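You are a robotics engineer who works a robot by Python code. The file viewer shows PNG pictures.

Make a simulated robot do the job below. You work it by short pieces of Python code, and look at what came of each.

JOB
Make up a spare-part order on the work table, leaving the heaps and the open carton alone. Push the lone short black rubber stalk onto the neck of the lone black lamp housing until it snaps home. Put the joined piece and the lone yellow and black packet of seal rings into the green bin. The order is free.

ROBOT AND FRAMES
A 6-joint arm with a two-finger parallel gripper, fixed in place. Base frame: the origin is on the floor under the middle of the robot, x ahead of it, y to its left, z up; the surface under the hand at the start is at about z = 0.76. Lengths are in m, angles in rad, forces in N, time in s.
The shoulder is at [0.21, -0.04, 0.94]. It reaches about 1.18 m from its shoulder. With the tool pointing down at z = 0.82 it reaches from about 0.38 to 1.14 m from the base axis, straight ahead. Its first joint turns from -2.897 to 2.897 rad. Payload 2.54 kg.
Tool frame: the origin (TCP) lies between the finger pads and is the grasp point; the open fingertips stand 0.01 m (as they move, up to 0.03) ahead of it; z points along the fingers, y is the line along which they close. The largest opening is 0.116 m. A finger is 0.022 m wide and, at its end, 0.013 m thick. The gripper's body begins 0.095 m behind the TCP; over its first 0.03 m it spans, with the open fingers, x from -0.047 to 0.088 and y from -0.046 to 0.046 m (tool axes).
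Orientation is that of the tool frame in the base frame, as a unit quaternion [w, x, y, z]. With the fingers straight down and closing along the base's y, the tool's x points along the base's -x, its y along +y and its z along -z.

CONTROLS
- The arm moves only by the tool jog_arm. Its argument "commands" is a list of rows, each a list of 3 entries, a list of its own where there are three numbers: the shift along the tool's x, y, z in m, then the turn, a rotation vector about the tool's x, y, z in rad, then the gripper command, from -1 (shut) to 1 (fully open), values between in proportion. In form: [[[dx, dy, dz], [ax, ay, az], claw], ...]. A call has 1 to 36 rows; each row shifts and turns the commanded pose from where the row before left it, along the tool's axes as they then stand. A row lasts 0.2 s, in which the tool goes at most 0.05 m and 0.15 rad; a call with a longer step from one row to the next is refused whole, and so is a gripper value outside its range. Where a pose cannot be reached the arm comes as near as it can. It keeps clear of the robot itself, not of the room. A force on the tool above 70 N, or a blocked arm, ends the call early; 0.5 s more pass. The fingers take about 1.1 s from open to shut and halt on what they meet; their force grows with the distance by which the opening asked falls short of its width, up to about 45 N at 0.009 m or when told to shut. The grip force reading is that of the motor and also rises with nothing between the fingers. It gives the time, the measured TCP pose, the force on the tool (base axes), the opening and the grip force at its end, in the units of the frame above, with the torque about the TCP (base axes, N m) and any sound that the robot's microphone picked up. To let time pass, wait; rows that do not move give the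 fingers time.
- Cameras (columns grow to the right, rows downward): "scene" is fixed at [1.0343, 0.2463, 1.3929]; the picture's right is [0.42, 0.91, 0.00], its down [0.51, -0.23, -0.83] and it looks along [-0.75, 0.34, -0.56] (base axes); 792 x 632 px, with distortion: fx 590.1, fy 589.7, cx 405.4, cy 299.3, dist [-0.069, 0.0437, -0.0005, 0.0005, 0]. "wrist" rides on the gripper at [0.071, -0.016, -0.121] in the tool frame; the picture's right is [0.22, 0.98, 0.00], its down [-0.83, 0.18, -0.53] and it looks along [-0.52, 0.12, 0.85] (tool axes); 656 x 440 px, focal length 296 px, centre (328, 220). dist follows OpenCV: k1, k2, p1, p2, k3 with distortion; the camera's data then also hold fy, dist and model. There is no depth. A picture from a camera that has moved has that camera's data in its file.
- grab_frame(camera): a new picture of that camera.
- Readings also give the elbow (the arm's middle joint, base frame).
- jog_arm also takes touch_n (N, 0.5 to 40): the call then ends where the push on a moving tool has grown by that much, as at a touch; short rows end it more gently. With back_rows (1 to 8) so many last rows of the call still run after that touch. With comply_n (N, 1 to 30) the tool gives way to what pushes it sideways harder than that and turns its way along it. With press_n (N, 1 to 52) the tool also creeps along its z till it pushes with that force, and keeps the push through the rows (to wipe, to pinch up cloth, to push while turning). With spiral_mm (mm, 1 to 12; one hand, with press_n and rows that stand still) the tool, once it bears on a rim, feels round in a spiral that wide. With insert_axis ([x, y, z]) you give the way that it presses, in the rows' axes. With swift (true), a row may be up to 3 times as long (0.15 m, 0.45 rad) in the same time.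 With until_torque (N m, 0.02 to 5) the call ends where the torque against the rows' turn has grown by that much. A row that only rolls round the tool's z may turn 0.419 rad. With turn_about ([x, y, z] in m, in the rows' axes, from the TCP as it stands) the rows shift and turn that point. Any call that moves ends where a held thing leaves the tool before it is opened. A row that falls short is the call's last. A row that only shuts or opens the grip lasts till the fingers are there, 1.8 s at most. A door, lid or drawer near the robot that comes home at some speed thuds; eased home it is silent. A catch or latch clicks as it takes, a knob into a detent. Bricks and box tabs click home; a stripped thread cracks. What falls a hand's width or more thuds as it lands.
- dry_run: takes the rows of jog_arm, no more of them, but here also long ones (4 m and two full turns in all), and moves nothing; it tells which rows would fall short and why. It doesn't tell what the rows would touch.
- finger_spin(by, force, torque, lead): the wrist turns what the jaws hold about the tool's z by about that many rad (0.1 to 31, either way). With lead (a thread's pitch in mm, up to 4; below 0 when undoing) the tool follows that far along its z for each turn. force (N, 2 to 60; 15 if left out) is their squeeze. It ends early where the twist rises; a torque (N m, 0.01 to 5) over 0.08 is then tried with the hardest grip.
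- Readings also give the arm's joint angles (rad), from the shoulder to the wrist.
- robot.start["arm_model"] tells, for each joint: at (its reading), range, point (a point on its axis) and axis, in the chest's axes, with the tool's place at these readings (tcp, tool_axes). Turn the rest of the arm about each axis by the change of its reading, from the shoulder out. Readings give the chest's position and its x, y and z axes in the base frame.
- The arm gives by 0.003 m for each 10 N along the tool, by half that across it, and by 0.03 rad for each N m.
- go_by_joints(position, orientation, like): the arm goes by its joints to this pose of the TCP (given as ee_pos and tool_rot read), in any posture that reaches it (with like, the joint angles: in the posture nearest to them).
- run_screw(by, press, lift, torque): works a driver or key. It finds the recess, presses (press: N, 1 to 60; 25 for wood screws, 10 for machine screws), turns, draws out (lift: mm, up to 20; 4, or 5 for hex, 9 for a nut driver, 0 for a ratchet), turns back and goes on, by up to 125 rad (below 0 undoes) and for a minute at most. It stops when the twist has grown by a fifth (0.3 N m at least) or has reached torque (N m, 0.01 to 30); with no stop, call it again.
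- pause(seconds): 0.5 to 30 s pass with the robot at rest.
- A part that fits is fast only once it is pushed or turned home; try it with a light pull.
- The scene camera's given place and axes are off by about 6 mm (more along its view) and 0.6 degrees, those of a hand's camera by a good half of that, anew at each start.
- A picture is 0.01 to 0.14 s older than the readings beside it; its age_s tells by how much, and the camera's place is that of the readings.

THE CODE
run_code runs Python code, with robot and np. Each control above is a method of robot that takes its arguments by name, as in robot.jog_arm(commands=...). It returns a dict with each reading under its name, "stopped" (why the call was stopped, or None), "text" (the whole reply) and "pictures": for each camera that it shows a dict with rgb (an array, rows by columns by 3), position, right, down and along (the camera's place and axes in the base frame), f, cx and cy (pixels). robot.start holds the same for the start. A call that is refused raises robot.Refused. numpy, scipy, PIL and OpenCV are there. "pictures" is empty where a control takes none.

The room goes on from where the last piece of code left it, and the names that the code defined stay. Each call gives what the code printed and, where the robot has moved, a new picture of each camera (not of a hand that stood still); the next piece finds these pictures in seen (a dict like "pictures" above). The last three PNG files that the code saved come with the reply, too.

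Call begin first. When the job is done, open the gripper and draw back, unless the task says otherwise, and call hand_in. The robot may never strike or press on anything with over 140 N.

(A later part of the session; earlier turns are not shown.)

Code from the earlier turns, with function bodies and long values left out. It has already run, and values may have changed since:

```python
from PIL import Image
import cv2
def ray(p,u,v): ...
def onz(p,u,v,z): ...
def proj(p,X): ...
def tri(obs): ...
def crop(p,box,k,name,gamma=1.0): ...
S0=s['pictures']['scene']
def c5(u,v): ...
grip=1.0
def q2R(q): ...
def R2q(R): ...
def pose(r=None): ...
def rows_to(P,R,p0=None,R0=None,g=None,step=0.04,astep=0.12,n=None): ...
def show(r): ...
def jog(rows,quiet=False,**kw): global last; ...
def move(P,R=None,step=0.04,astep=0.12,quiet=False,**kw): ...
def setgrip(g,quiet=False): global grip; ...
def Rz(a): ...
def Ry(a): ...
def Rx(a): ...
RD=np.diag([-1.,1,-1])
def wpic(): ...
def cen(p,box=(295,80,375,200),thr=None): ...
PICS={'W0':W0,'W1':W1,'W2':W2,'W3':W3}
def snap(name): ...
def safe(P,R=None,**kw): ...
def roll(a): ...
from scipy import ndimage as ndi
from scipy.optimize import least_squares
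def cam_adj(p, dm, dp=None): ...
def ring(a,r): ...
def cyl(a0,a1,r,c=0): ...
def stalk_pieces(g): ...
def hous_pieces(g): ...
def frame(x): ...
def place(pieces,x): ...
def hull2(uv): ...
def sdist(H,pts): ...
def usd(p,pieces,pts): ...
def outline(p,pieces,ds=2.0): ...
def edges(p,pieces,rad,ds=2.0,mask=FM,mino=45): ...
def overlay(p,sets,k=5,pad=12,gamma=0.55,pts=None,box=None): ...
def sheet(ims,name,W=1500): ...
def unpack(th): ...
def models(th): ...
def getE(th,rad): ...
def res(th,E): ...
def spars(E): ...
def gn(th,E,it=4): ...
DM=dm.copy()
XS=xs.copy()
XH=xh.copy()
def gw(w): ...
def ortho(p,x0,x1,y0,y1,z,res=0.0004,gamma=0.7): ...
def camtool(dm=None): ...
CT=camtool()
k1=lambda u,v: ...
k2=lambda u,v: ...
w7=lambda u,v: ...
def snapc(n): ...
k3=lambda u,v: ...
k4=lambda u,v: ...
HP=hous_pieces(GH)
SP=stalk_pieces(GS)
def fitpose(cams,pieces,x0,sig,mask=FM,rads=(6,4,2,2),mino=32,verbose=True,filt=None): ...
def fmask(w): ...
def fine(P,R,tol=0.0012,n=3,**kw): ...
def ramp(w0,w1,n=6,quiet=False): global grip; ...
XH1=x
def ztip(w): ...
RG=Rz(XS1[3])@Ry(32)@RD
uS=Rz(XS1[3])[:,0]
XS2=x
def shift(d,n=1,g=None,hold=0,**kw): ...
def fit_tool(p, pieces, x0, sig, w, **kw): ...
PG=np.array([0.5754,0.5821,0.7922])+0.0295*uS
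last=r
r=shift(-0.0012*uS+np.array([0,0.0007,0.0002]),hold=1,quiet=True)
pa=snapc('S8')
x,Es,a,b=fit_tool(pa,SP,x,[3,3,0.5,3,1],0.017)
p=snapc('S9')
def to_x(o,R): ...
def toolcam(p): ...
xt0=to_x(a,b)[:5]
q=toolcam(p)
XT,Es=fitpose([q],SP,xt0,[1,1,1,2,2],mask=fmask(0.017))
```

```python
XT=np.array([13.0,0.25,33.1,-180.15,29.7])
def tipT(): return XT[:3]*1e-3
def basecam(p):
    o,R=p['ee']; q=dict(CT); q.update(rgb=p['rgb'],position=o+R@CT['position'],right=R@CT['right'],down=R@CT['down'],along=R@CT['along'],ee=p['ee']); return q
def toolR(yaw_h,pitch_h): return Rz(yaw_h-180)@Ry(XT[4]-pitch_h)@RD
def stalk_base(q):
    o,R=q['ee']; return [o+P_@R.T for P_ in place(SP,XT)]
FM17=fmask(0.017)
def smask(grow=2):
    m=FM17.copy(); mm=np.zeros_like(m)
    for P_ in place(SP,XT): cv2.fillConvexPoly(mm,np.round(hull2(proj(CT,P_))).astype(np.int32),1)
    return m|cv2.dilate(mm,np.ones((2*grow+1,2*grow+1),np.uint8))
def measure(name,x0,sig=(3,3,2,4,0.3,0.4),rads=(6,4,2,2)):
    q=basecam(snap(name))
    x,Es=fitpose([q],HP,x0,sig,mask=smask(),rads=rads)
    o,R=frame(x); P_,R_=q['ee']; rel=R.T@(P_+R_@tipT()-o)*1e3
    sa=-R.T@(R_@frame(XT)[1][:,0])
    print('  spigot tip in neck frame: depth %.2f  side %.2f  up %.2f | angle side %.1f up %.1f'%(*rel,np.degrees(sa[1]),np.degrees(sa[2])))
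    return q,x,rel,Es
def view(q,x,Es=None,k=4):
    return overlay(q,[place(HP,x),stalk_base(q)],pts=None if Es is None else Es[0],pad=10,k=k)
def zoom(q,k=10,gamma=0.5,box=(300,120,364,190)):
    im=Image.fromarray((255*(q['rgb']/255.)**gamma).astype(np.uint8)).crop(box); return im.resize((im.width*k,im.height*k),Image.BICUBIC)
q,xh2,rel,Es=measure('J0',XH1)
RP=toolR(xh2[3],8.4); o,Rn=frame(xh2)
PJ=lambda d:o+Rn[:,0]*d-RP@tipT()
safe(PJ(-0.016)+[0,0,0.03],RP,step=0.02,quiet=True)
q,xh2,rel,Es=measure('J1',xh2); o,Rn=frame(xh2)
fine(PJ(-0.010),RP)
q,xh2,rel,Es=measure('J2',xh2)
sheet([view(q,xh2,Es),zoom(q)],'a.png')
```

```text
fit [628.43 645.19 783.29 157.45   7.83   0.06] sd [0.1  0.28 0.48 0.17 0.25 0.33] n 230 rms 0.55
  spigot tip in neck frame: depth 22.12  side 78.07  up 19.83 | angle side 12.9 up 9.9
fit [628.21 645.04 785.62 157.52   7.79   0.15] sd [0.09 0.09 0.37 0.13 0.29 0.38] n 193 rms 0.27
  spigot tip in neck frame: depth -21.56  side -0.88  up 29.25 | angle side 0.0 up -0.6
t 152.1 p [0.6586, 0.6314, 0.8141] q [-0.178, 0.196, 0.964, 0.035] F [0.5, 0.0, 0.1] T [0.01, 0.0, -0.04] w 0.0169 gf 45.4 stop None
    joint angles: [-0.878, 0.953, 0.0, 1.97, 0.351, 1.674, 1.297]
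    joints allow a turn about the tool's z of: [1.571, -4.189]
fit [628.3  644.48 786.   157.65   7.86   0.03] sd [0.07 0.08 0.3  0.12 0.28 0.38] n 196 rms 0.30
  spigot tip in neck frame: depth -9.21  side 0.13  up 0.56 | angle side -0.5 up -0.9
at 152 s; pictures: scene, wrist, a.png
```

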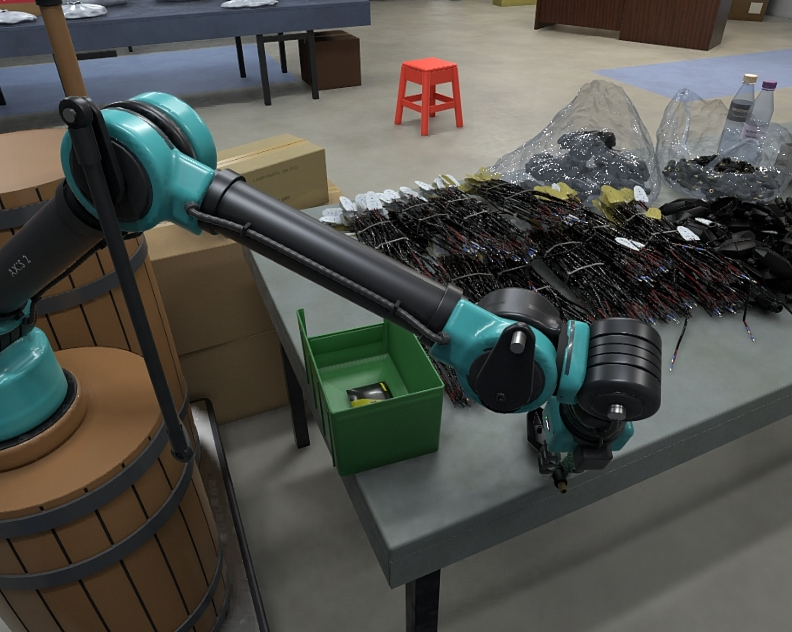

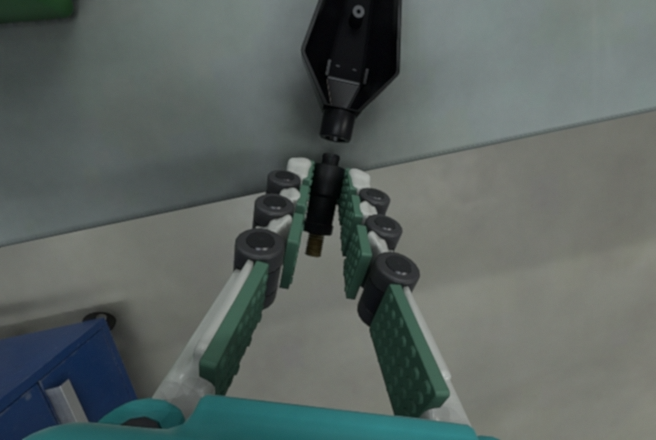

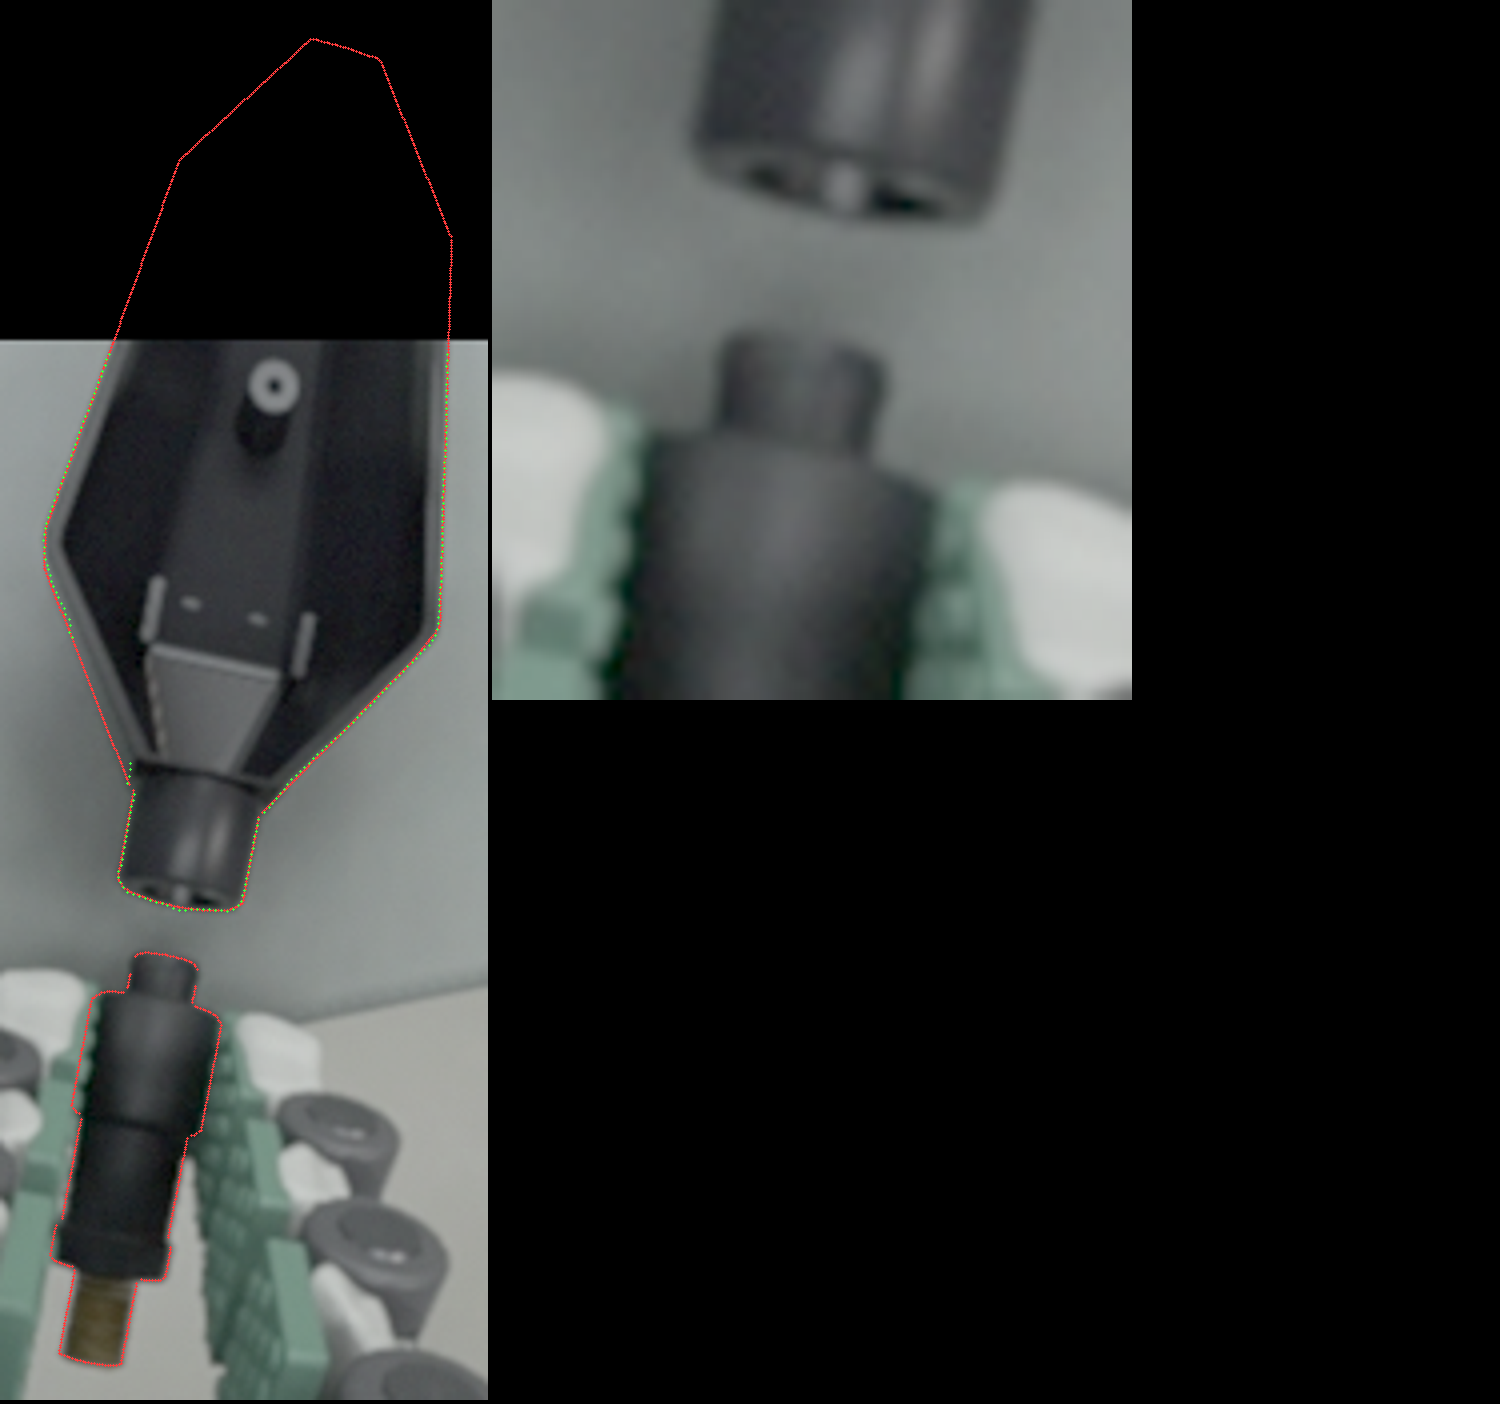

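```python
for n,w in (('H5',.035),('S1',.04),('S3',.017),('S4',.03),('S5',.036),('S6',.036),('S7',.036),('S8',.017),('S9',.017),('J1',.017),('J2',.017)):
    print(n,end=' '); q=cam_adj(PICS[n],DM)
    x,Es=fitpose([q],HP,[627,645,783.7,157.5,8.4,0],[5,5,5,4,0.3,0.5],mask=fmask(w) if n[0]!='J' else smask())
    qb=basecam(PICS[n]); print('      cam diff',(qb['position']-q['position'])*1e3,np.degrees(np.cross(q['along'],qb['along'])))
```

```text
H5 fit [625.06 645.11 783.59 157.49   8.39   0.08] sd [0.24 0.13 0.57 0.13 0.24 0.47] n 127 rms 0.23
      cam diff [ 0.1619 -0.076  -0.9814] [-0.0447 -0.0198  0.025 ]
S1 fit [627.12 647.08 783.81 157.86   7.7    0.09] sd [0.08 0.09 0.15 0.1  0.22 0.42] n 247 rms 0.32
      cam diff [ 0.3051 -1.5102 -1.0411] [ 0.0254 -0.132  -0.0034]
S3 fit [627.82 645.49 783.36 157.74   7.62  -0.21] sd [0.08 0.08 0.13 0.1  0.21 0.4 ] n 259 rms 0.35
      cam diff [-0.3659  2.0074 -0.7198] [-0.0441 -0.1788 -0.0515]
S4 fit [626.47 644.77 784.67 157.23   8.34  -0.06] sd [0.15 0.24 0.35 0.22 0.28 0.35] n 207 rms 0.33
      cam diff [ 0.2877  0.8837 -0.2473] [0.0308 0.047  0.0211]
S5 fit [626.78 647.36 781.48 158.18   7.57   1.44] sd [0.13 0.35 0.51 0.19 0.25 0.38] n 200 rms 0.54
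      cam diff [1.3204 0.1252 0.804 ] [-0.0036 -0.0794 -0.0094]
S6 fit [628.13 645.19 783.27 157.41   7.96   0.46] sd [0.1  0.31 0.45 0.18 0.23 0.33] n 243 rms 0.61
      cam diff [0.0252 0.0241 0.5695] [ 0.0243 -0.1045 -0.0123]
S7 fit [627.24 644.9  783.31 157.35   8.09   0.55] sd [0.1  0.3  0.44 0.17 0.23 0.34] n 238 rms 0.58
      cam diff [ 0.8004 -0.2054  1.073 ] [ 0.061  -0.0326 -0.0031]
S8 fit [627.85 645.5  784.72 157.24   8.26   0.31] sd [0.1  0.25 0.41 0.15 0.22 0.33] n 240 rms 0.42
      cam diff [-0.0462 -1.6619  1.2127] [-0.0479  0.0101  0.0006]
S9 fit [628.07 646.44 783.04 157.45   7.81   0.48] sd [0.11 0.31 0.51 0.18 0.26 0.4 ] n 211 rms 0.53
      cam diff [ 0.4527 -0.4578  0.1115] [-0.1282  0.0235  0.0011]
J1 fit [626.41 645.   787.14 157.41   8.34   0.21] sd [0.09 0.09 0.38 0.13 0.29 0.47] n 194 rms 0.26
      cam diff [ 1.5362  0.3031 -0.8143] [-0.0784 -0.0757 -0.0208]
J2 fit [627.31 644.31 784.73 157.6    8.4   -0.11] sd [0.07 0.08 0.31 0.12 0.28 0.46] n 194 rms 0.29
      cam diff [1.1112 0.245  1.6536] [-0.0425  0.0583 -0.0072]
at 152 s; pictures: none, as the robot has not moved
```

```python
def spic(): return robot.grab_frame(camera='scene')['pictures']['scene']
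def shifted(p,du,dv):
    q=dict(p); q['cx']=p['cx']+du; q['cy']=p['cy']+dv; return q
def fit2d(p,sets,d0=(0,0),rads=(6,4,2,1.5),mask=None,mino=40):
    d=np.array(d0,float)
    for rad in rads:
        q=shifted(p,*d); Es=[edges(q,m,rad,ds=0.8,mask=mask,mino=mino) for m in sets]
        o=least_squares(lambda z:np.concatenate([usd(shifted(p,*(d+z)),m,e) for m,e in zip(sets,Es)]),np.zeros(2),loss='cauchy',f_scale=max(0.3,rad/4)); d=d+o.x
    return d,np.sqrt(np.mean(o.fun**2)),Es
dh=fit2d(S0,[place(HP,XH)],rads=(9,6,4,2,1.5)); ds_=fit2d(S0,[place(SP,XS)],d0=dh[0]); print(dh[:2],ds_[:2])
Sx=spic(); qS=shifted(Sx,*dh[0])
XHm=np.array([627.3,645.3,783.8,157.5,8.4,0])
q=basecam(PICS['J2'])
ims=[overlay(shifted(S0,*dh[0]),[place(HP,XH),place(SP,XS)],k=8,pad=6),overlay(qS,[place(HP,XHm),stalk_base(q)],k=9,box=(515,400,595,505)),Image.fromarray((255*(Sx['rgb']/255.)**0.55).astype(np.uint8)).crop((515,400,595,505)).resize((720,945),Image.BICUBIC)]
sheet(ims,'a.png')
```

```text
(array([1.308 , 6.8012]), np.float64(0.46208507936334403)) (array([2.5202, 8.0349]), np.float64(0.44236455453198853))
at 152 s; pictures: a.png
```

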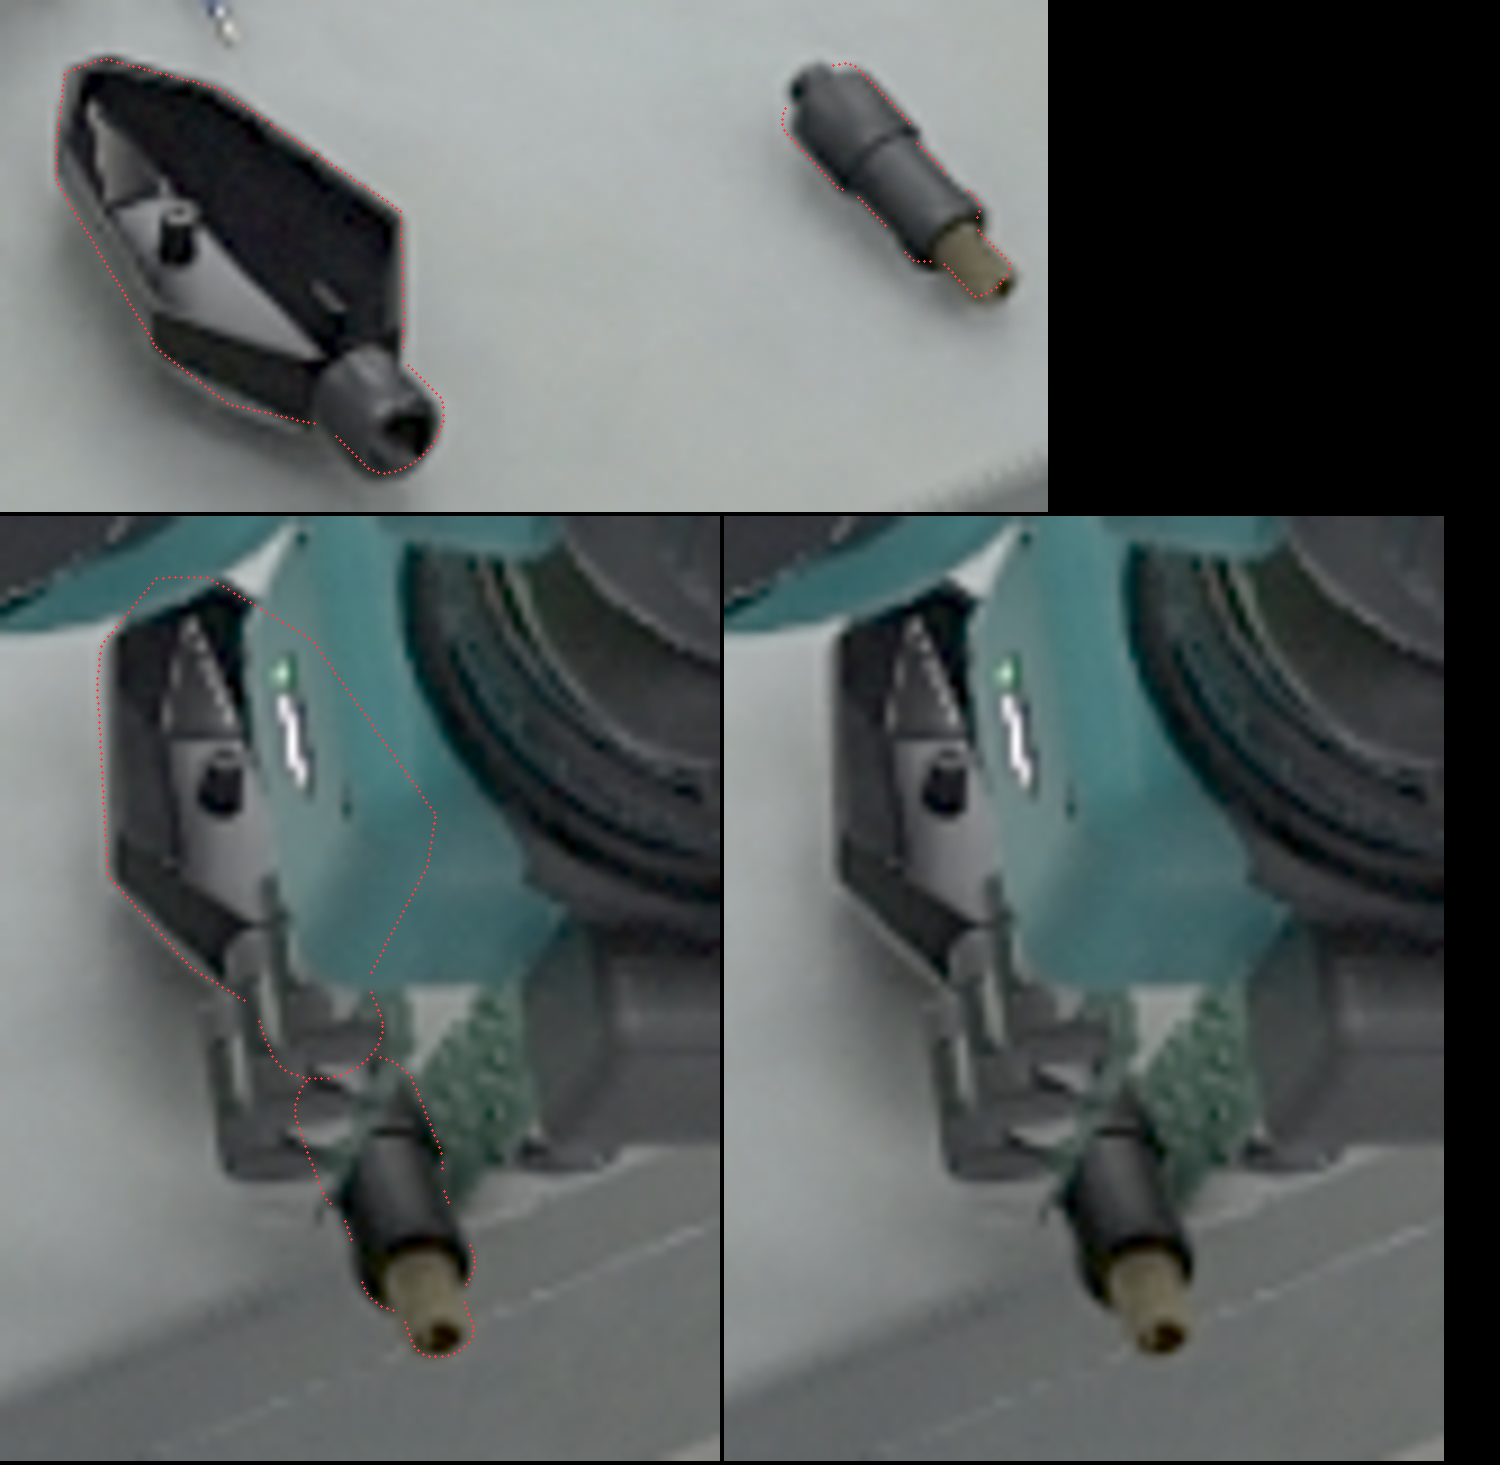

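```python
UPB=3.2   # bias of the single-view height
def servo(x,target,tol=(0.8,0.35,0.5),n=6,gain=0.9):
    for i in range(n+1):
        q,x,rel,Es=measure('cur',x,sig=(3,3,3,2,0.15,0.2),rads=(5,3,2))
        e=np.array(target,float)+[0,0,-UPB]-rel
        if np.all(np.abs(e)<tol) or i==n: break
        shift(frame(x)[1]@e*1e-3*gain,n=max(1,int(np.ceil(np.linalg.norm(e)/3))),hold=1,quiet=True)
    return q,x,rel,Es
xh2[4]=8.1; xh2[5]=0
q,xh2,rel,Es=servo(xh2,[-6,0,0],n=1)
q,xh2,rel,Es=servo(xh2,[-2.0,0,0])
show(last)
sheet([view(q,xh2,Es),zoom(q)],'a.png')
```

```text
fit [628.27 644.45 786.19 157.6    8.11  -0.02] sd [0.07 0.08 0.23 0.11 0.15 0.2 ] n 195 rms 0.30
  spigot tip in neck frame: depth -9.20  side 0.08  up 0.33 | angle side -0.4 up -0.7
fit [627.72 644.86 785.32 157.59   8.14  -0.07] sd [0.07 0.08 0.23 0.1  0.15 0.2 ] n 202 rms 0.34
  spigot tip in neck frame: depth -6.91  side 0.52  up -2.91 | angle side -0.4 up -0.7
fit [627.74 644.84 785.35 157.59   8.15  -0.12] sd [0.07 0.08 0.23 0.1  0.15 0.2 ] n 198 rms 0.29
  spigot tip in neck frame: depth -6.88  side 0.51  up -2.94 | angle side -0.4 up -0.6
fit [627.52 646.   784.94 157.55   8.19  -0.27] sd [0.07 0.08 0.22 0.1  0.15 0.2 ] n 209 rms 0.39
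  spigot tip in neck frame: depth -2.42  side 0.30  up -3.71 | angle side -0.4 up -0.6
fit [627.52 645.93 784.99 157.54   8.21  -0.39] sd [0.07 0.07 0.22 0.1  0.15 0.2 ] n 210 rms 0.37
  spigot tip in neck frame: depth -2.67  side 0.35  up -3.70 | angle side -0.3 up -0.6
fit [628.37 644.07 784.81 157.53   8.23  -0.54] sd [0.08 0.08 0.22 0.09 0.15 0.2 ] n 212 rms 0.41
  spigot tip in neck frame: depth -1.05  side -0.71  up -2.38 | angle side -0.3 up -0.6
fit [627.36 644.07 784.56 157.52   8.25  -0.65] sd [0.07 0.08 0.22 0.09 0.15 0.2 ] n 212 rms 0.37
  spigot tip in neck frame: depth -2.50  side 0.35  up -2.67 | angle side -0.3 up -0.4
fit [628.42 645.2  785.17 157.39   8.26  -0.78] sd [0.08 0.08 0.22 0.09 0.15 0.2 ] n 208 rms 0.37
  spigot tip in neck frame: depth -1.72  side 0.21  up -2.43 | angle side -0.3 up -0.5
fit [628.16 645.09 785.17 157.38   8.28  -0.88] sd [0.08 0.08 0.22 0.09 0.15 0.2 ] n 205 rms 0.36
  spigot tip in neck frame: depth -1.99  side -0.31  up -3.89 | angle side -0.3 up -0.5
t 156.1 p [0.6526, 0.6349, 0.8079] q [-0.178, 0.197, 0.964, 0.035] F [0.5, 1.2, -0.5] T [-0.02, 0.01, -0.01] w 0.0169 gf 44.9 stop None
    joint angles: [-0.885, 0.955, 0.0, 1.983, 0.353, 1.67, 1.304]
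    joints allow a turn about the tool's z of: [1.571, -4.189]
at 156 s; pictures: scene, wrist, a.png
```

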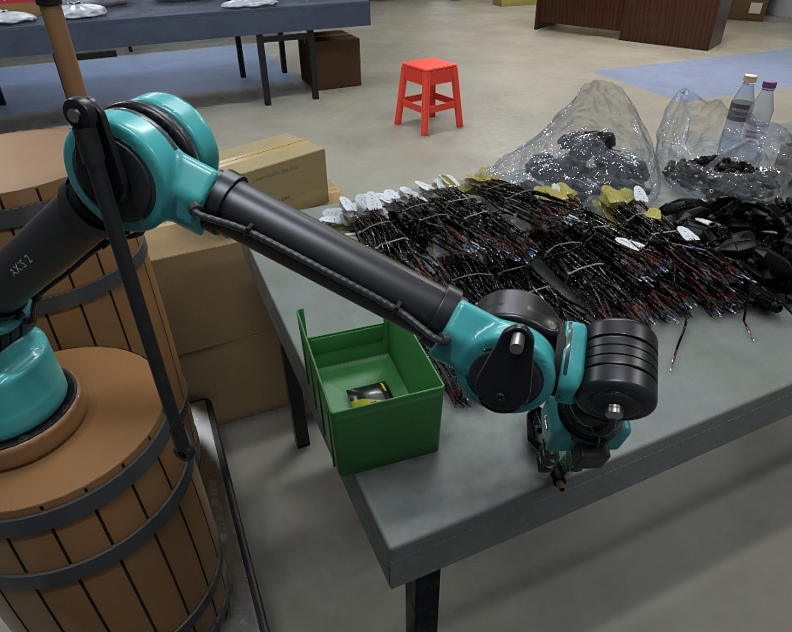

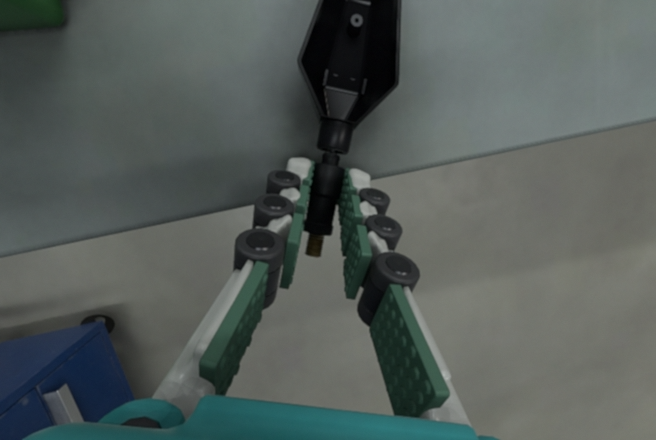

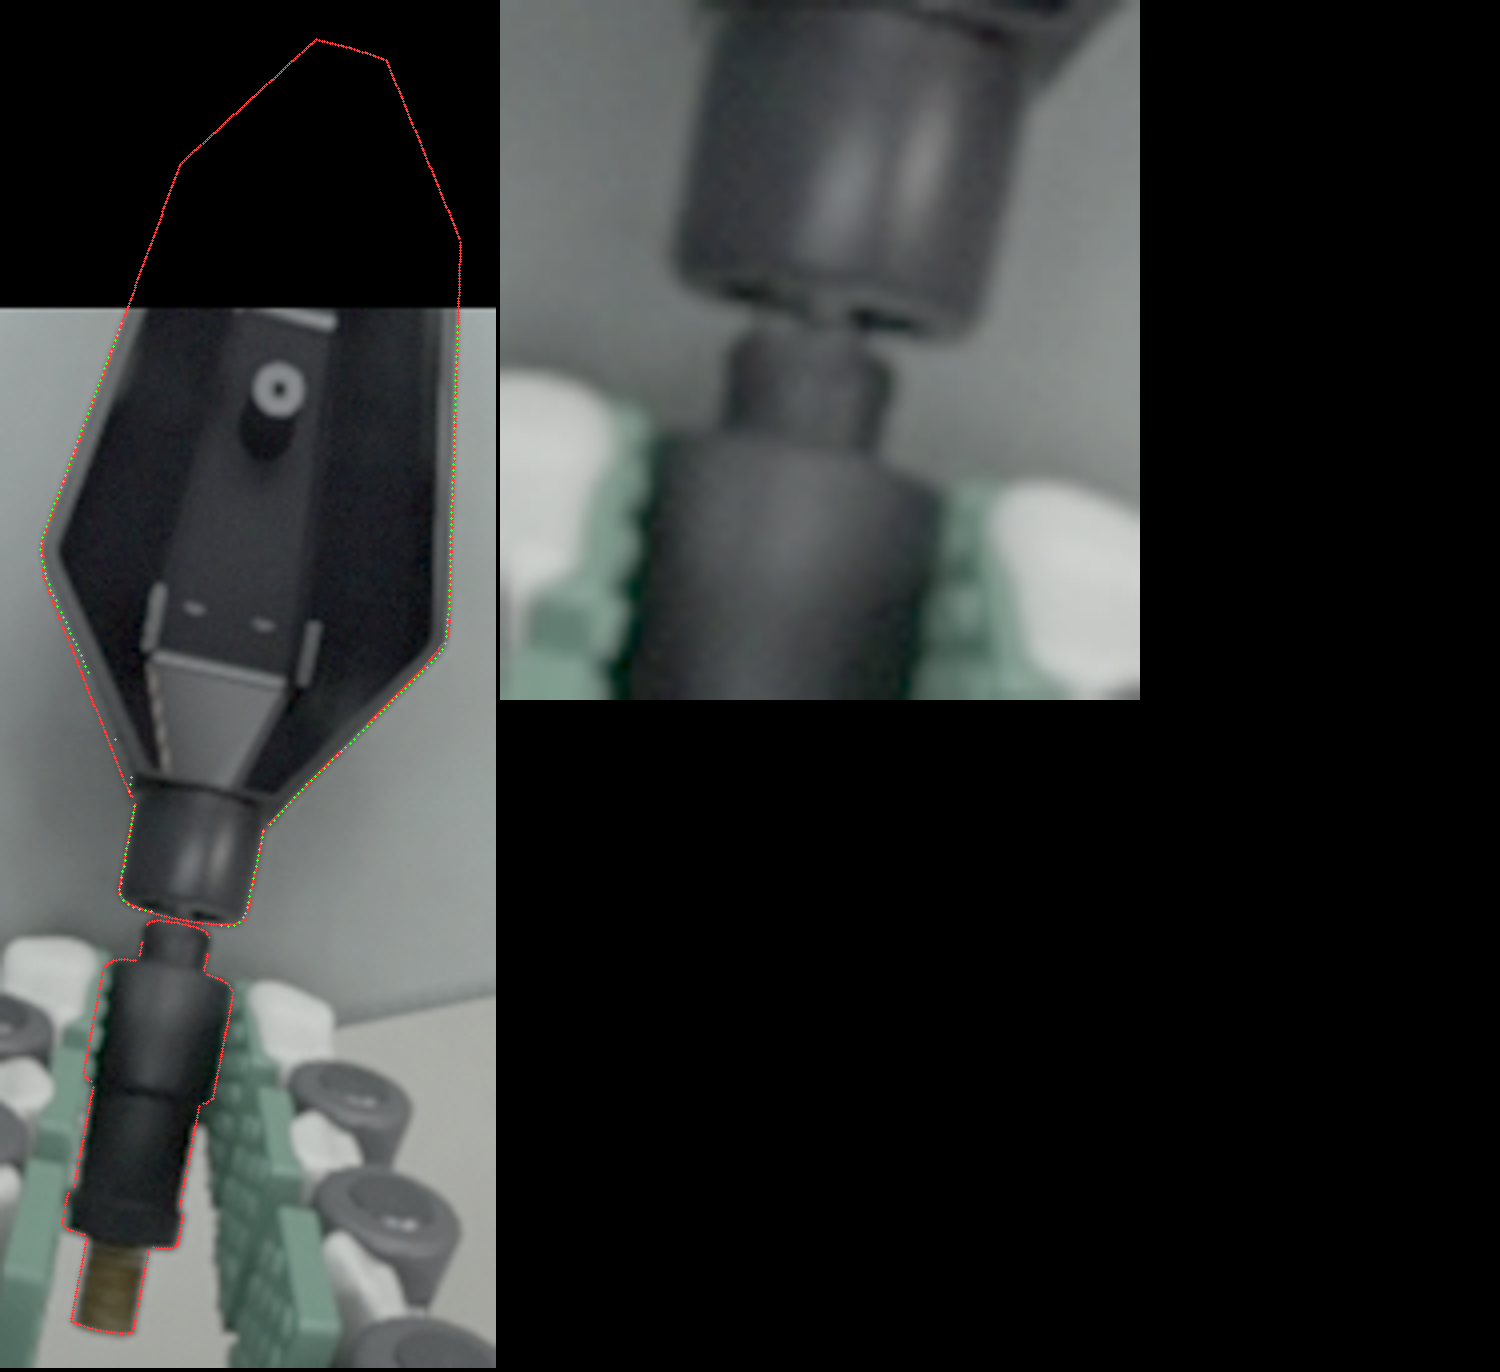

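```python
def meas(name='cur'):
    global xh2,rel,Es,q
    x0=xh2.copy(); x0[5]=0
    q,xh2,rel,Es=measure(name,x0,sig=(3,3,3,2,0.4,0.2),rads=(5,3,2)); return q
ims=[]; Sref=spic()
for i in range(4):
    e=np.array([1.5,-0.5*rel[1],0.5*(-UPB-rel[2])])
    shift(frame(xh2)[1]@e*1e-3,n=2,hold=1,quiet=True); meas(); print(last['ee_pos'],last['contact_force'],[l for l in last['text'].split('\n') if 'sound' in l or 'heard' in l])
    ims.append(zoom(q,k=7,box=(305,125,357,185)))
Sx=spic()
for S_ in (Sref,Sx): ims.append(Image.fromarray((255*(S_['rgb']/255.)**0.55).astype(np.uint8)).crop((515,400,595,505)).resize((640,840),Image.BICUBIC))
sheet(ims,'a.png')
```

```text
fit [627.31 645.52 786.08 157.43   8.43  -0.12] sd [0.08 0.08 0.34 0.1  0.35 0.2 ] n 206 rms 0.38
  spigot tip in neck frame: depth -1.07  side -0.45  up -4.98 | angle side -0.3 up -0.4
[0.6511, 0.6357, 0.8076] [-0.5, -0.7, -0.6] []
fit [626.48 645.92 785.83 157.61   8.59  -0.14] sd [0.08 0.08 0.34 0.1  0.35 0.2 ] n 210 rms 0.38
  spigot tip in neck frame: depth 0.01  side -0.53  up -4.77 | angle side -0.5 up -0.2
[0.6493, 0.6366, 0.8074] [-0.1, 0.1, -1.0] []
fit [625.58 645.77 786.26 157.77   8.69  -0.19] sd [0.09 0.08 0.35 0.1  0.35 0.2 ] n 217 rms 0.45
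  spigot tip in neck frame: depth 0.92  side -0.56  up -3.45 | angle side -0.7 up -0.1
[0.6474, 0.6369, 0.809] [-0.1, -0.5, 0.5] []
fit [625.86 646.29 786.34 157.64   8.91  -0.18] sd [0.1  0.09 0.37 0.11 0.35 0.2 ] n 217 rms 0.63
  spigot tip in neck frame: depth 2.75  side 0.34  up -2.94 | angle side -0.6 up 0.1
[0.6456, 0.6373, 0.8093] [-1.1, -0.1, 0.9] []
at 159 s; pictures: scene, wrist, a.png
```

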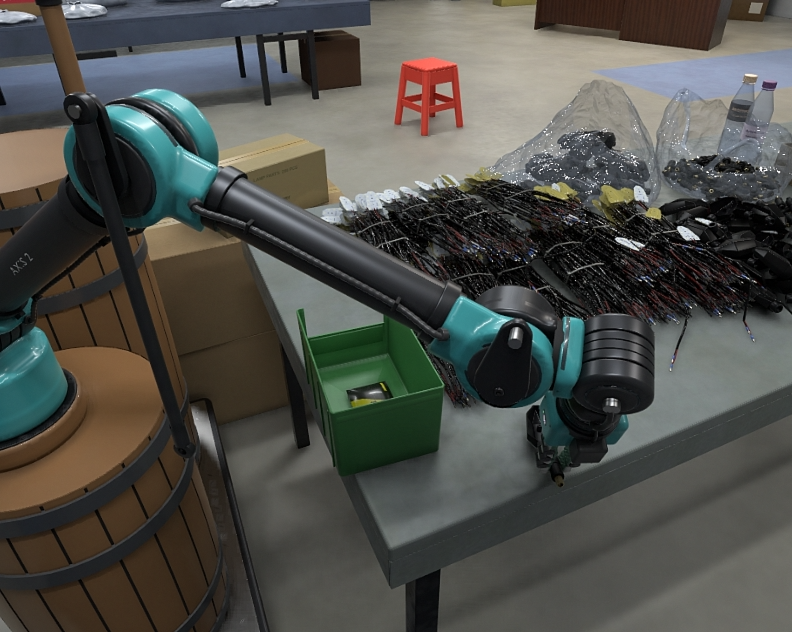

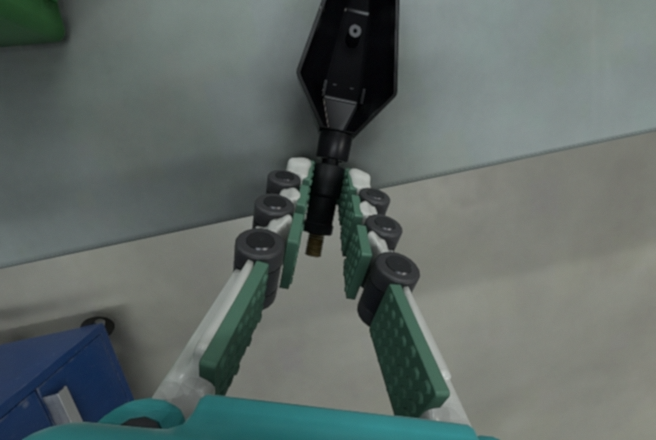

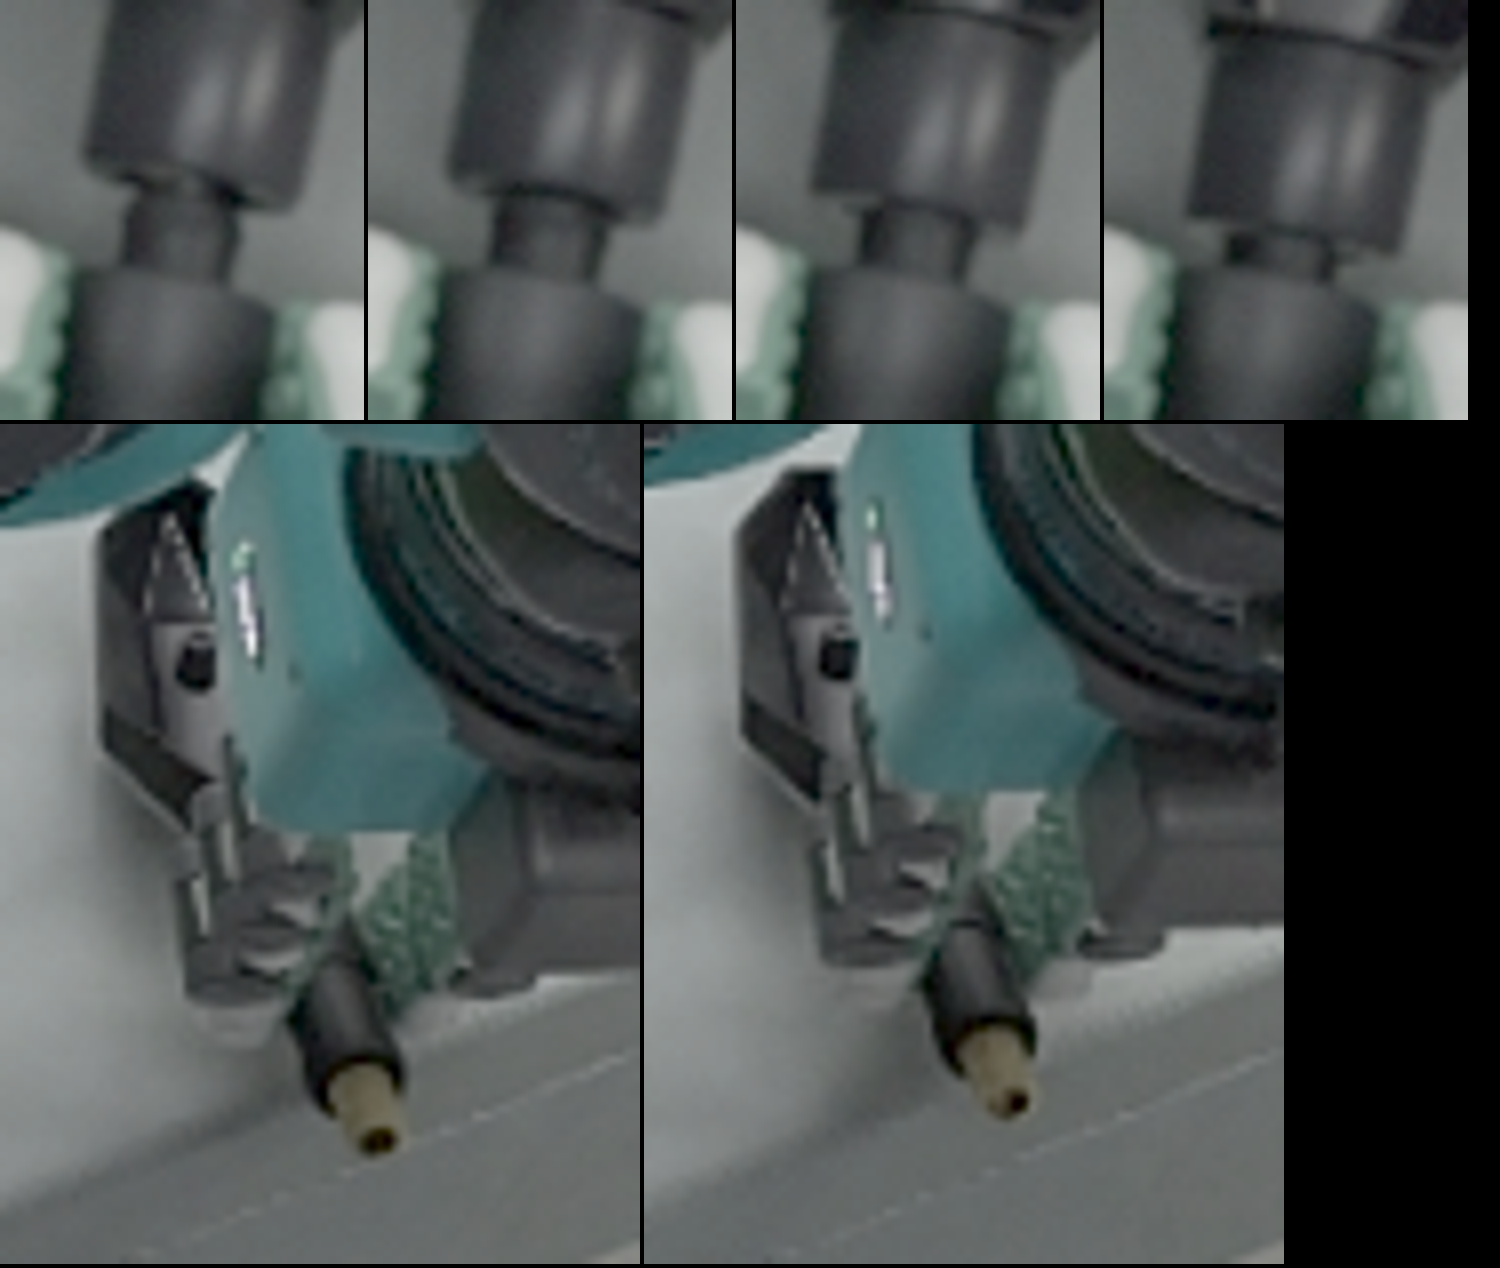

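```python
def gap(q):
    # bright gap beside the spigot between neck face and collar, along the stalk's axis (mm)
    o,R=frame(XT); a=np.arange(-6,9,0.1); out=[]
    g=q['rgb'].astype(float).mean(2)
    for s_ in (-1,1):
        I=np.mean([ndi.map_coordinates(g,proj(CT,o+1e-3*(np.outer(a,R[:,0])+s_*b*R[:,1]))[:,::-1].T,order=1) for b in (6.2,6.8)],0)
        out.append(I)
    return a,out
ims=[zoom(q,k=7,box=(305,125,357,185))]
for i in range(2):
    shift(frame(xh2)[1]@np.array([1.4,0,0])*1e-3,n=2,hold=1,quiet=True); meas(); print(last['ee_pos'],last['contact_force'],last['text'].split('\n')[-1])
    ims.append(zoom(q,k=7,box=(305,125,357,185)))
Sx2=spic()
ims.append(Image.new('RGB',(364,420)))
for S_ in (Sx,Sx2): ims.append(Image.fromarray((255*(S_['rgb']/255.)**0.55).astype(np.uint8)).crop((515,400,595,505)).resize((640,840),Image.BICUBIC))
sheet(ims,'a.png'); view(q,xh2,Es).save('b.png')
```

```text
fit [625.91 645.96 785.26 157.75   9.02  -0.21] sd [0.1  0.09 0.35 0.1  0.34 0.2 ] n 224 rms 0.50
  spigot tip in neck frame: depth 3.46  side 0.23  up -3.25 | angle side -0.7 up 0.2
[0.6451, 0.6373, 0.8078] [0.9, 0.7, -0.6] chest axes: [[1.0, 0.0, -0.0009], [0.0, 1.0, -0.0018], [0.0009, 0.0018, 1.0]]
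fit [624.32 646.44 784.62 157.68   9.17  -0.17] sd [0.1  0.09 0.35 0.1  0.34 0.2 ] n 213 rms 0.42
  spigot tip in neck frame: depth 4.07  side -0.05  up -2.79 | angle side -0.6 up 0.4
[0.643, 0.6383, 0.8075] [0.4, 0.1, -1.0] chest axes: [[1.0, 0.0, -0.0009], [0.0, 1.0, -0.0018], [0.0009, 0.0018, 1.0]]
at 161 s; pictures: scene, wrist, a.png, b.png
```

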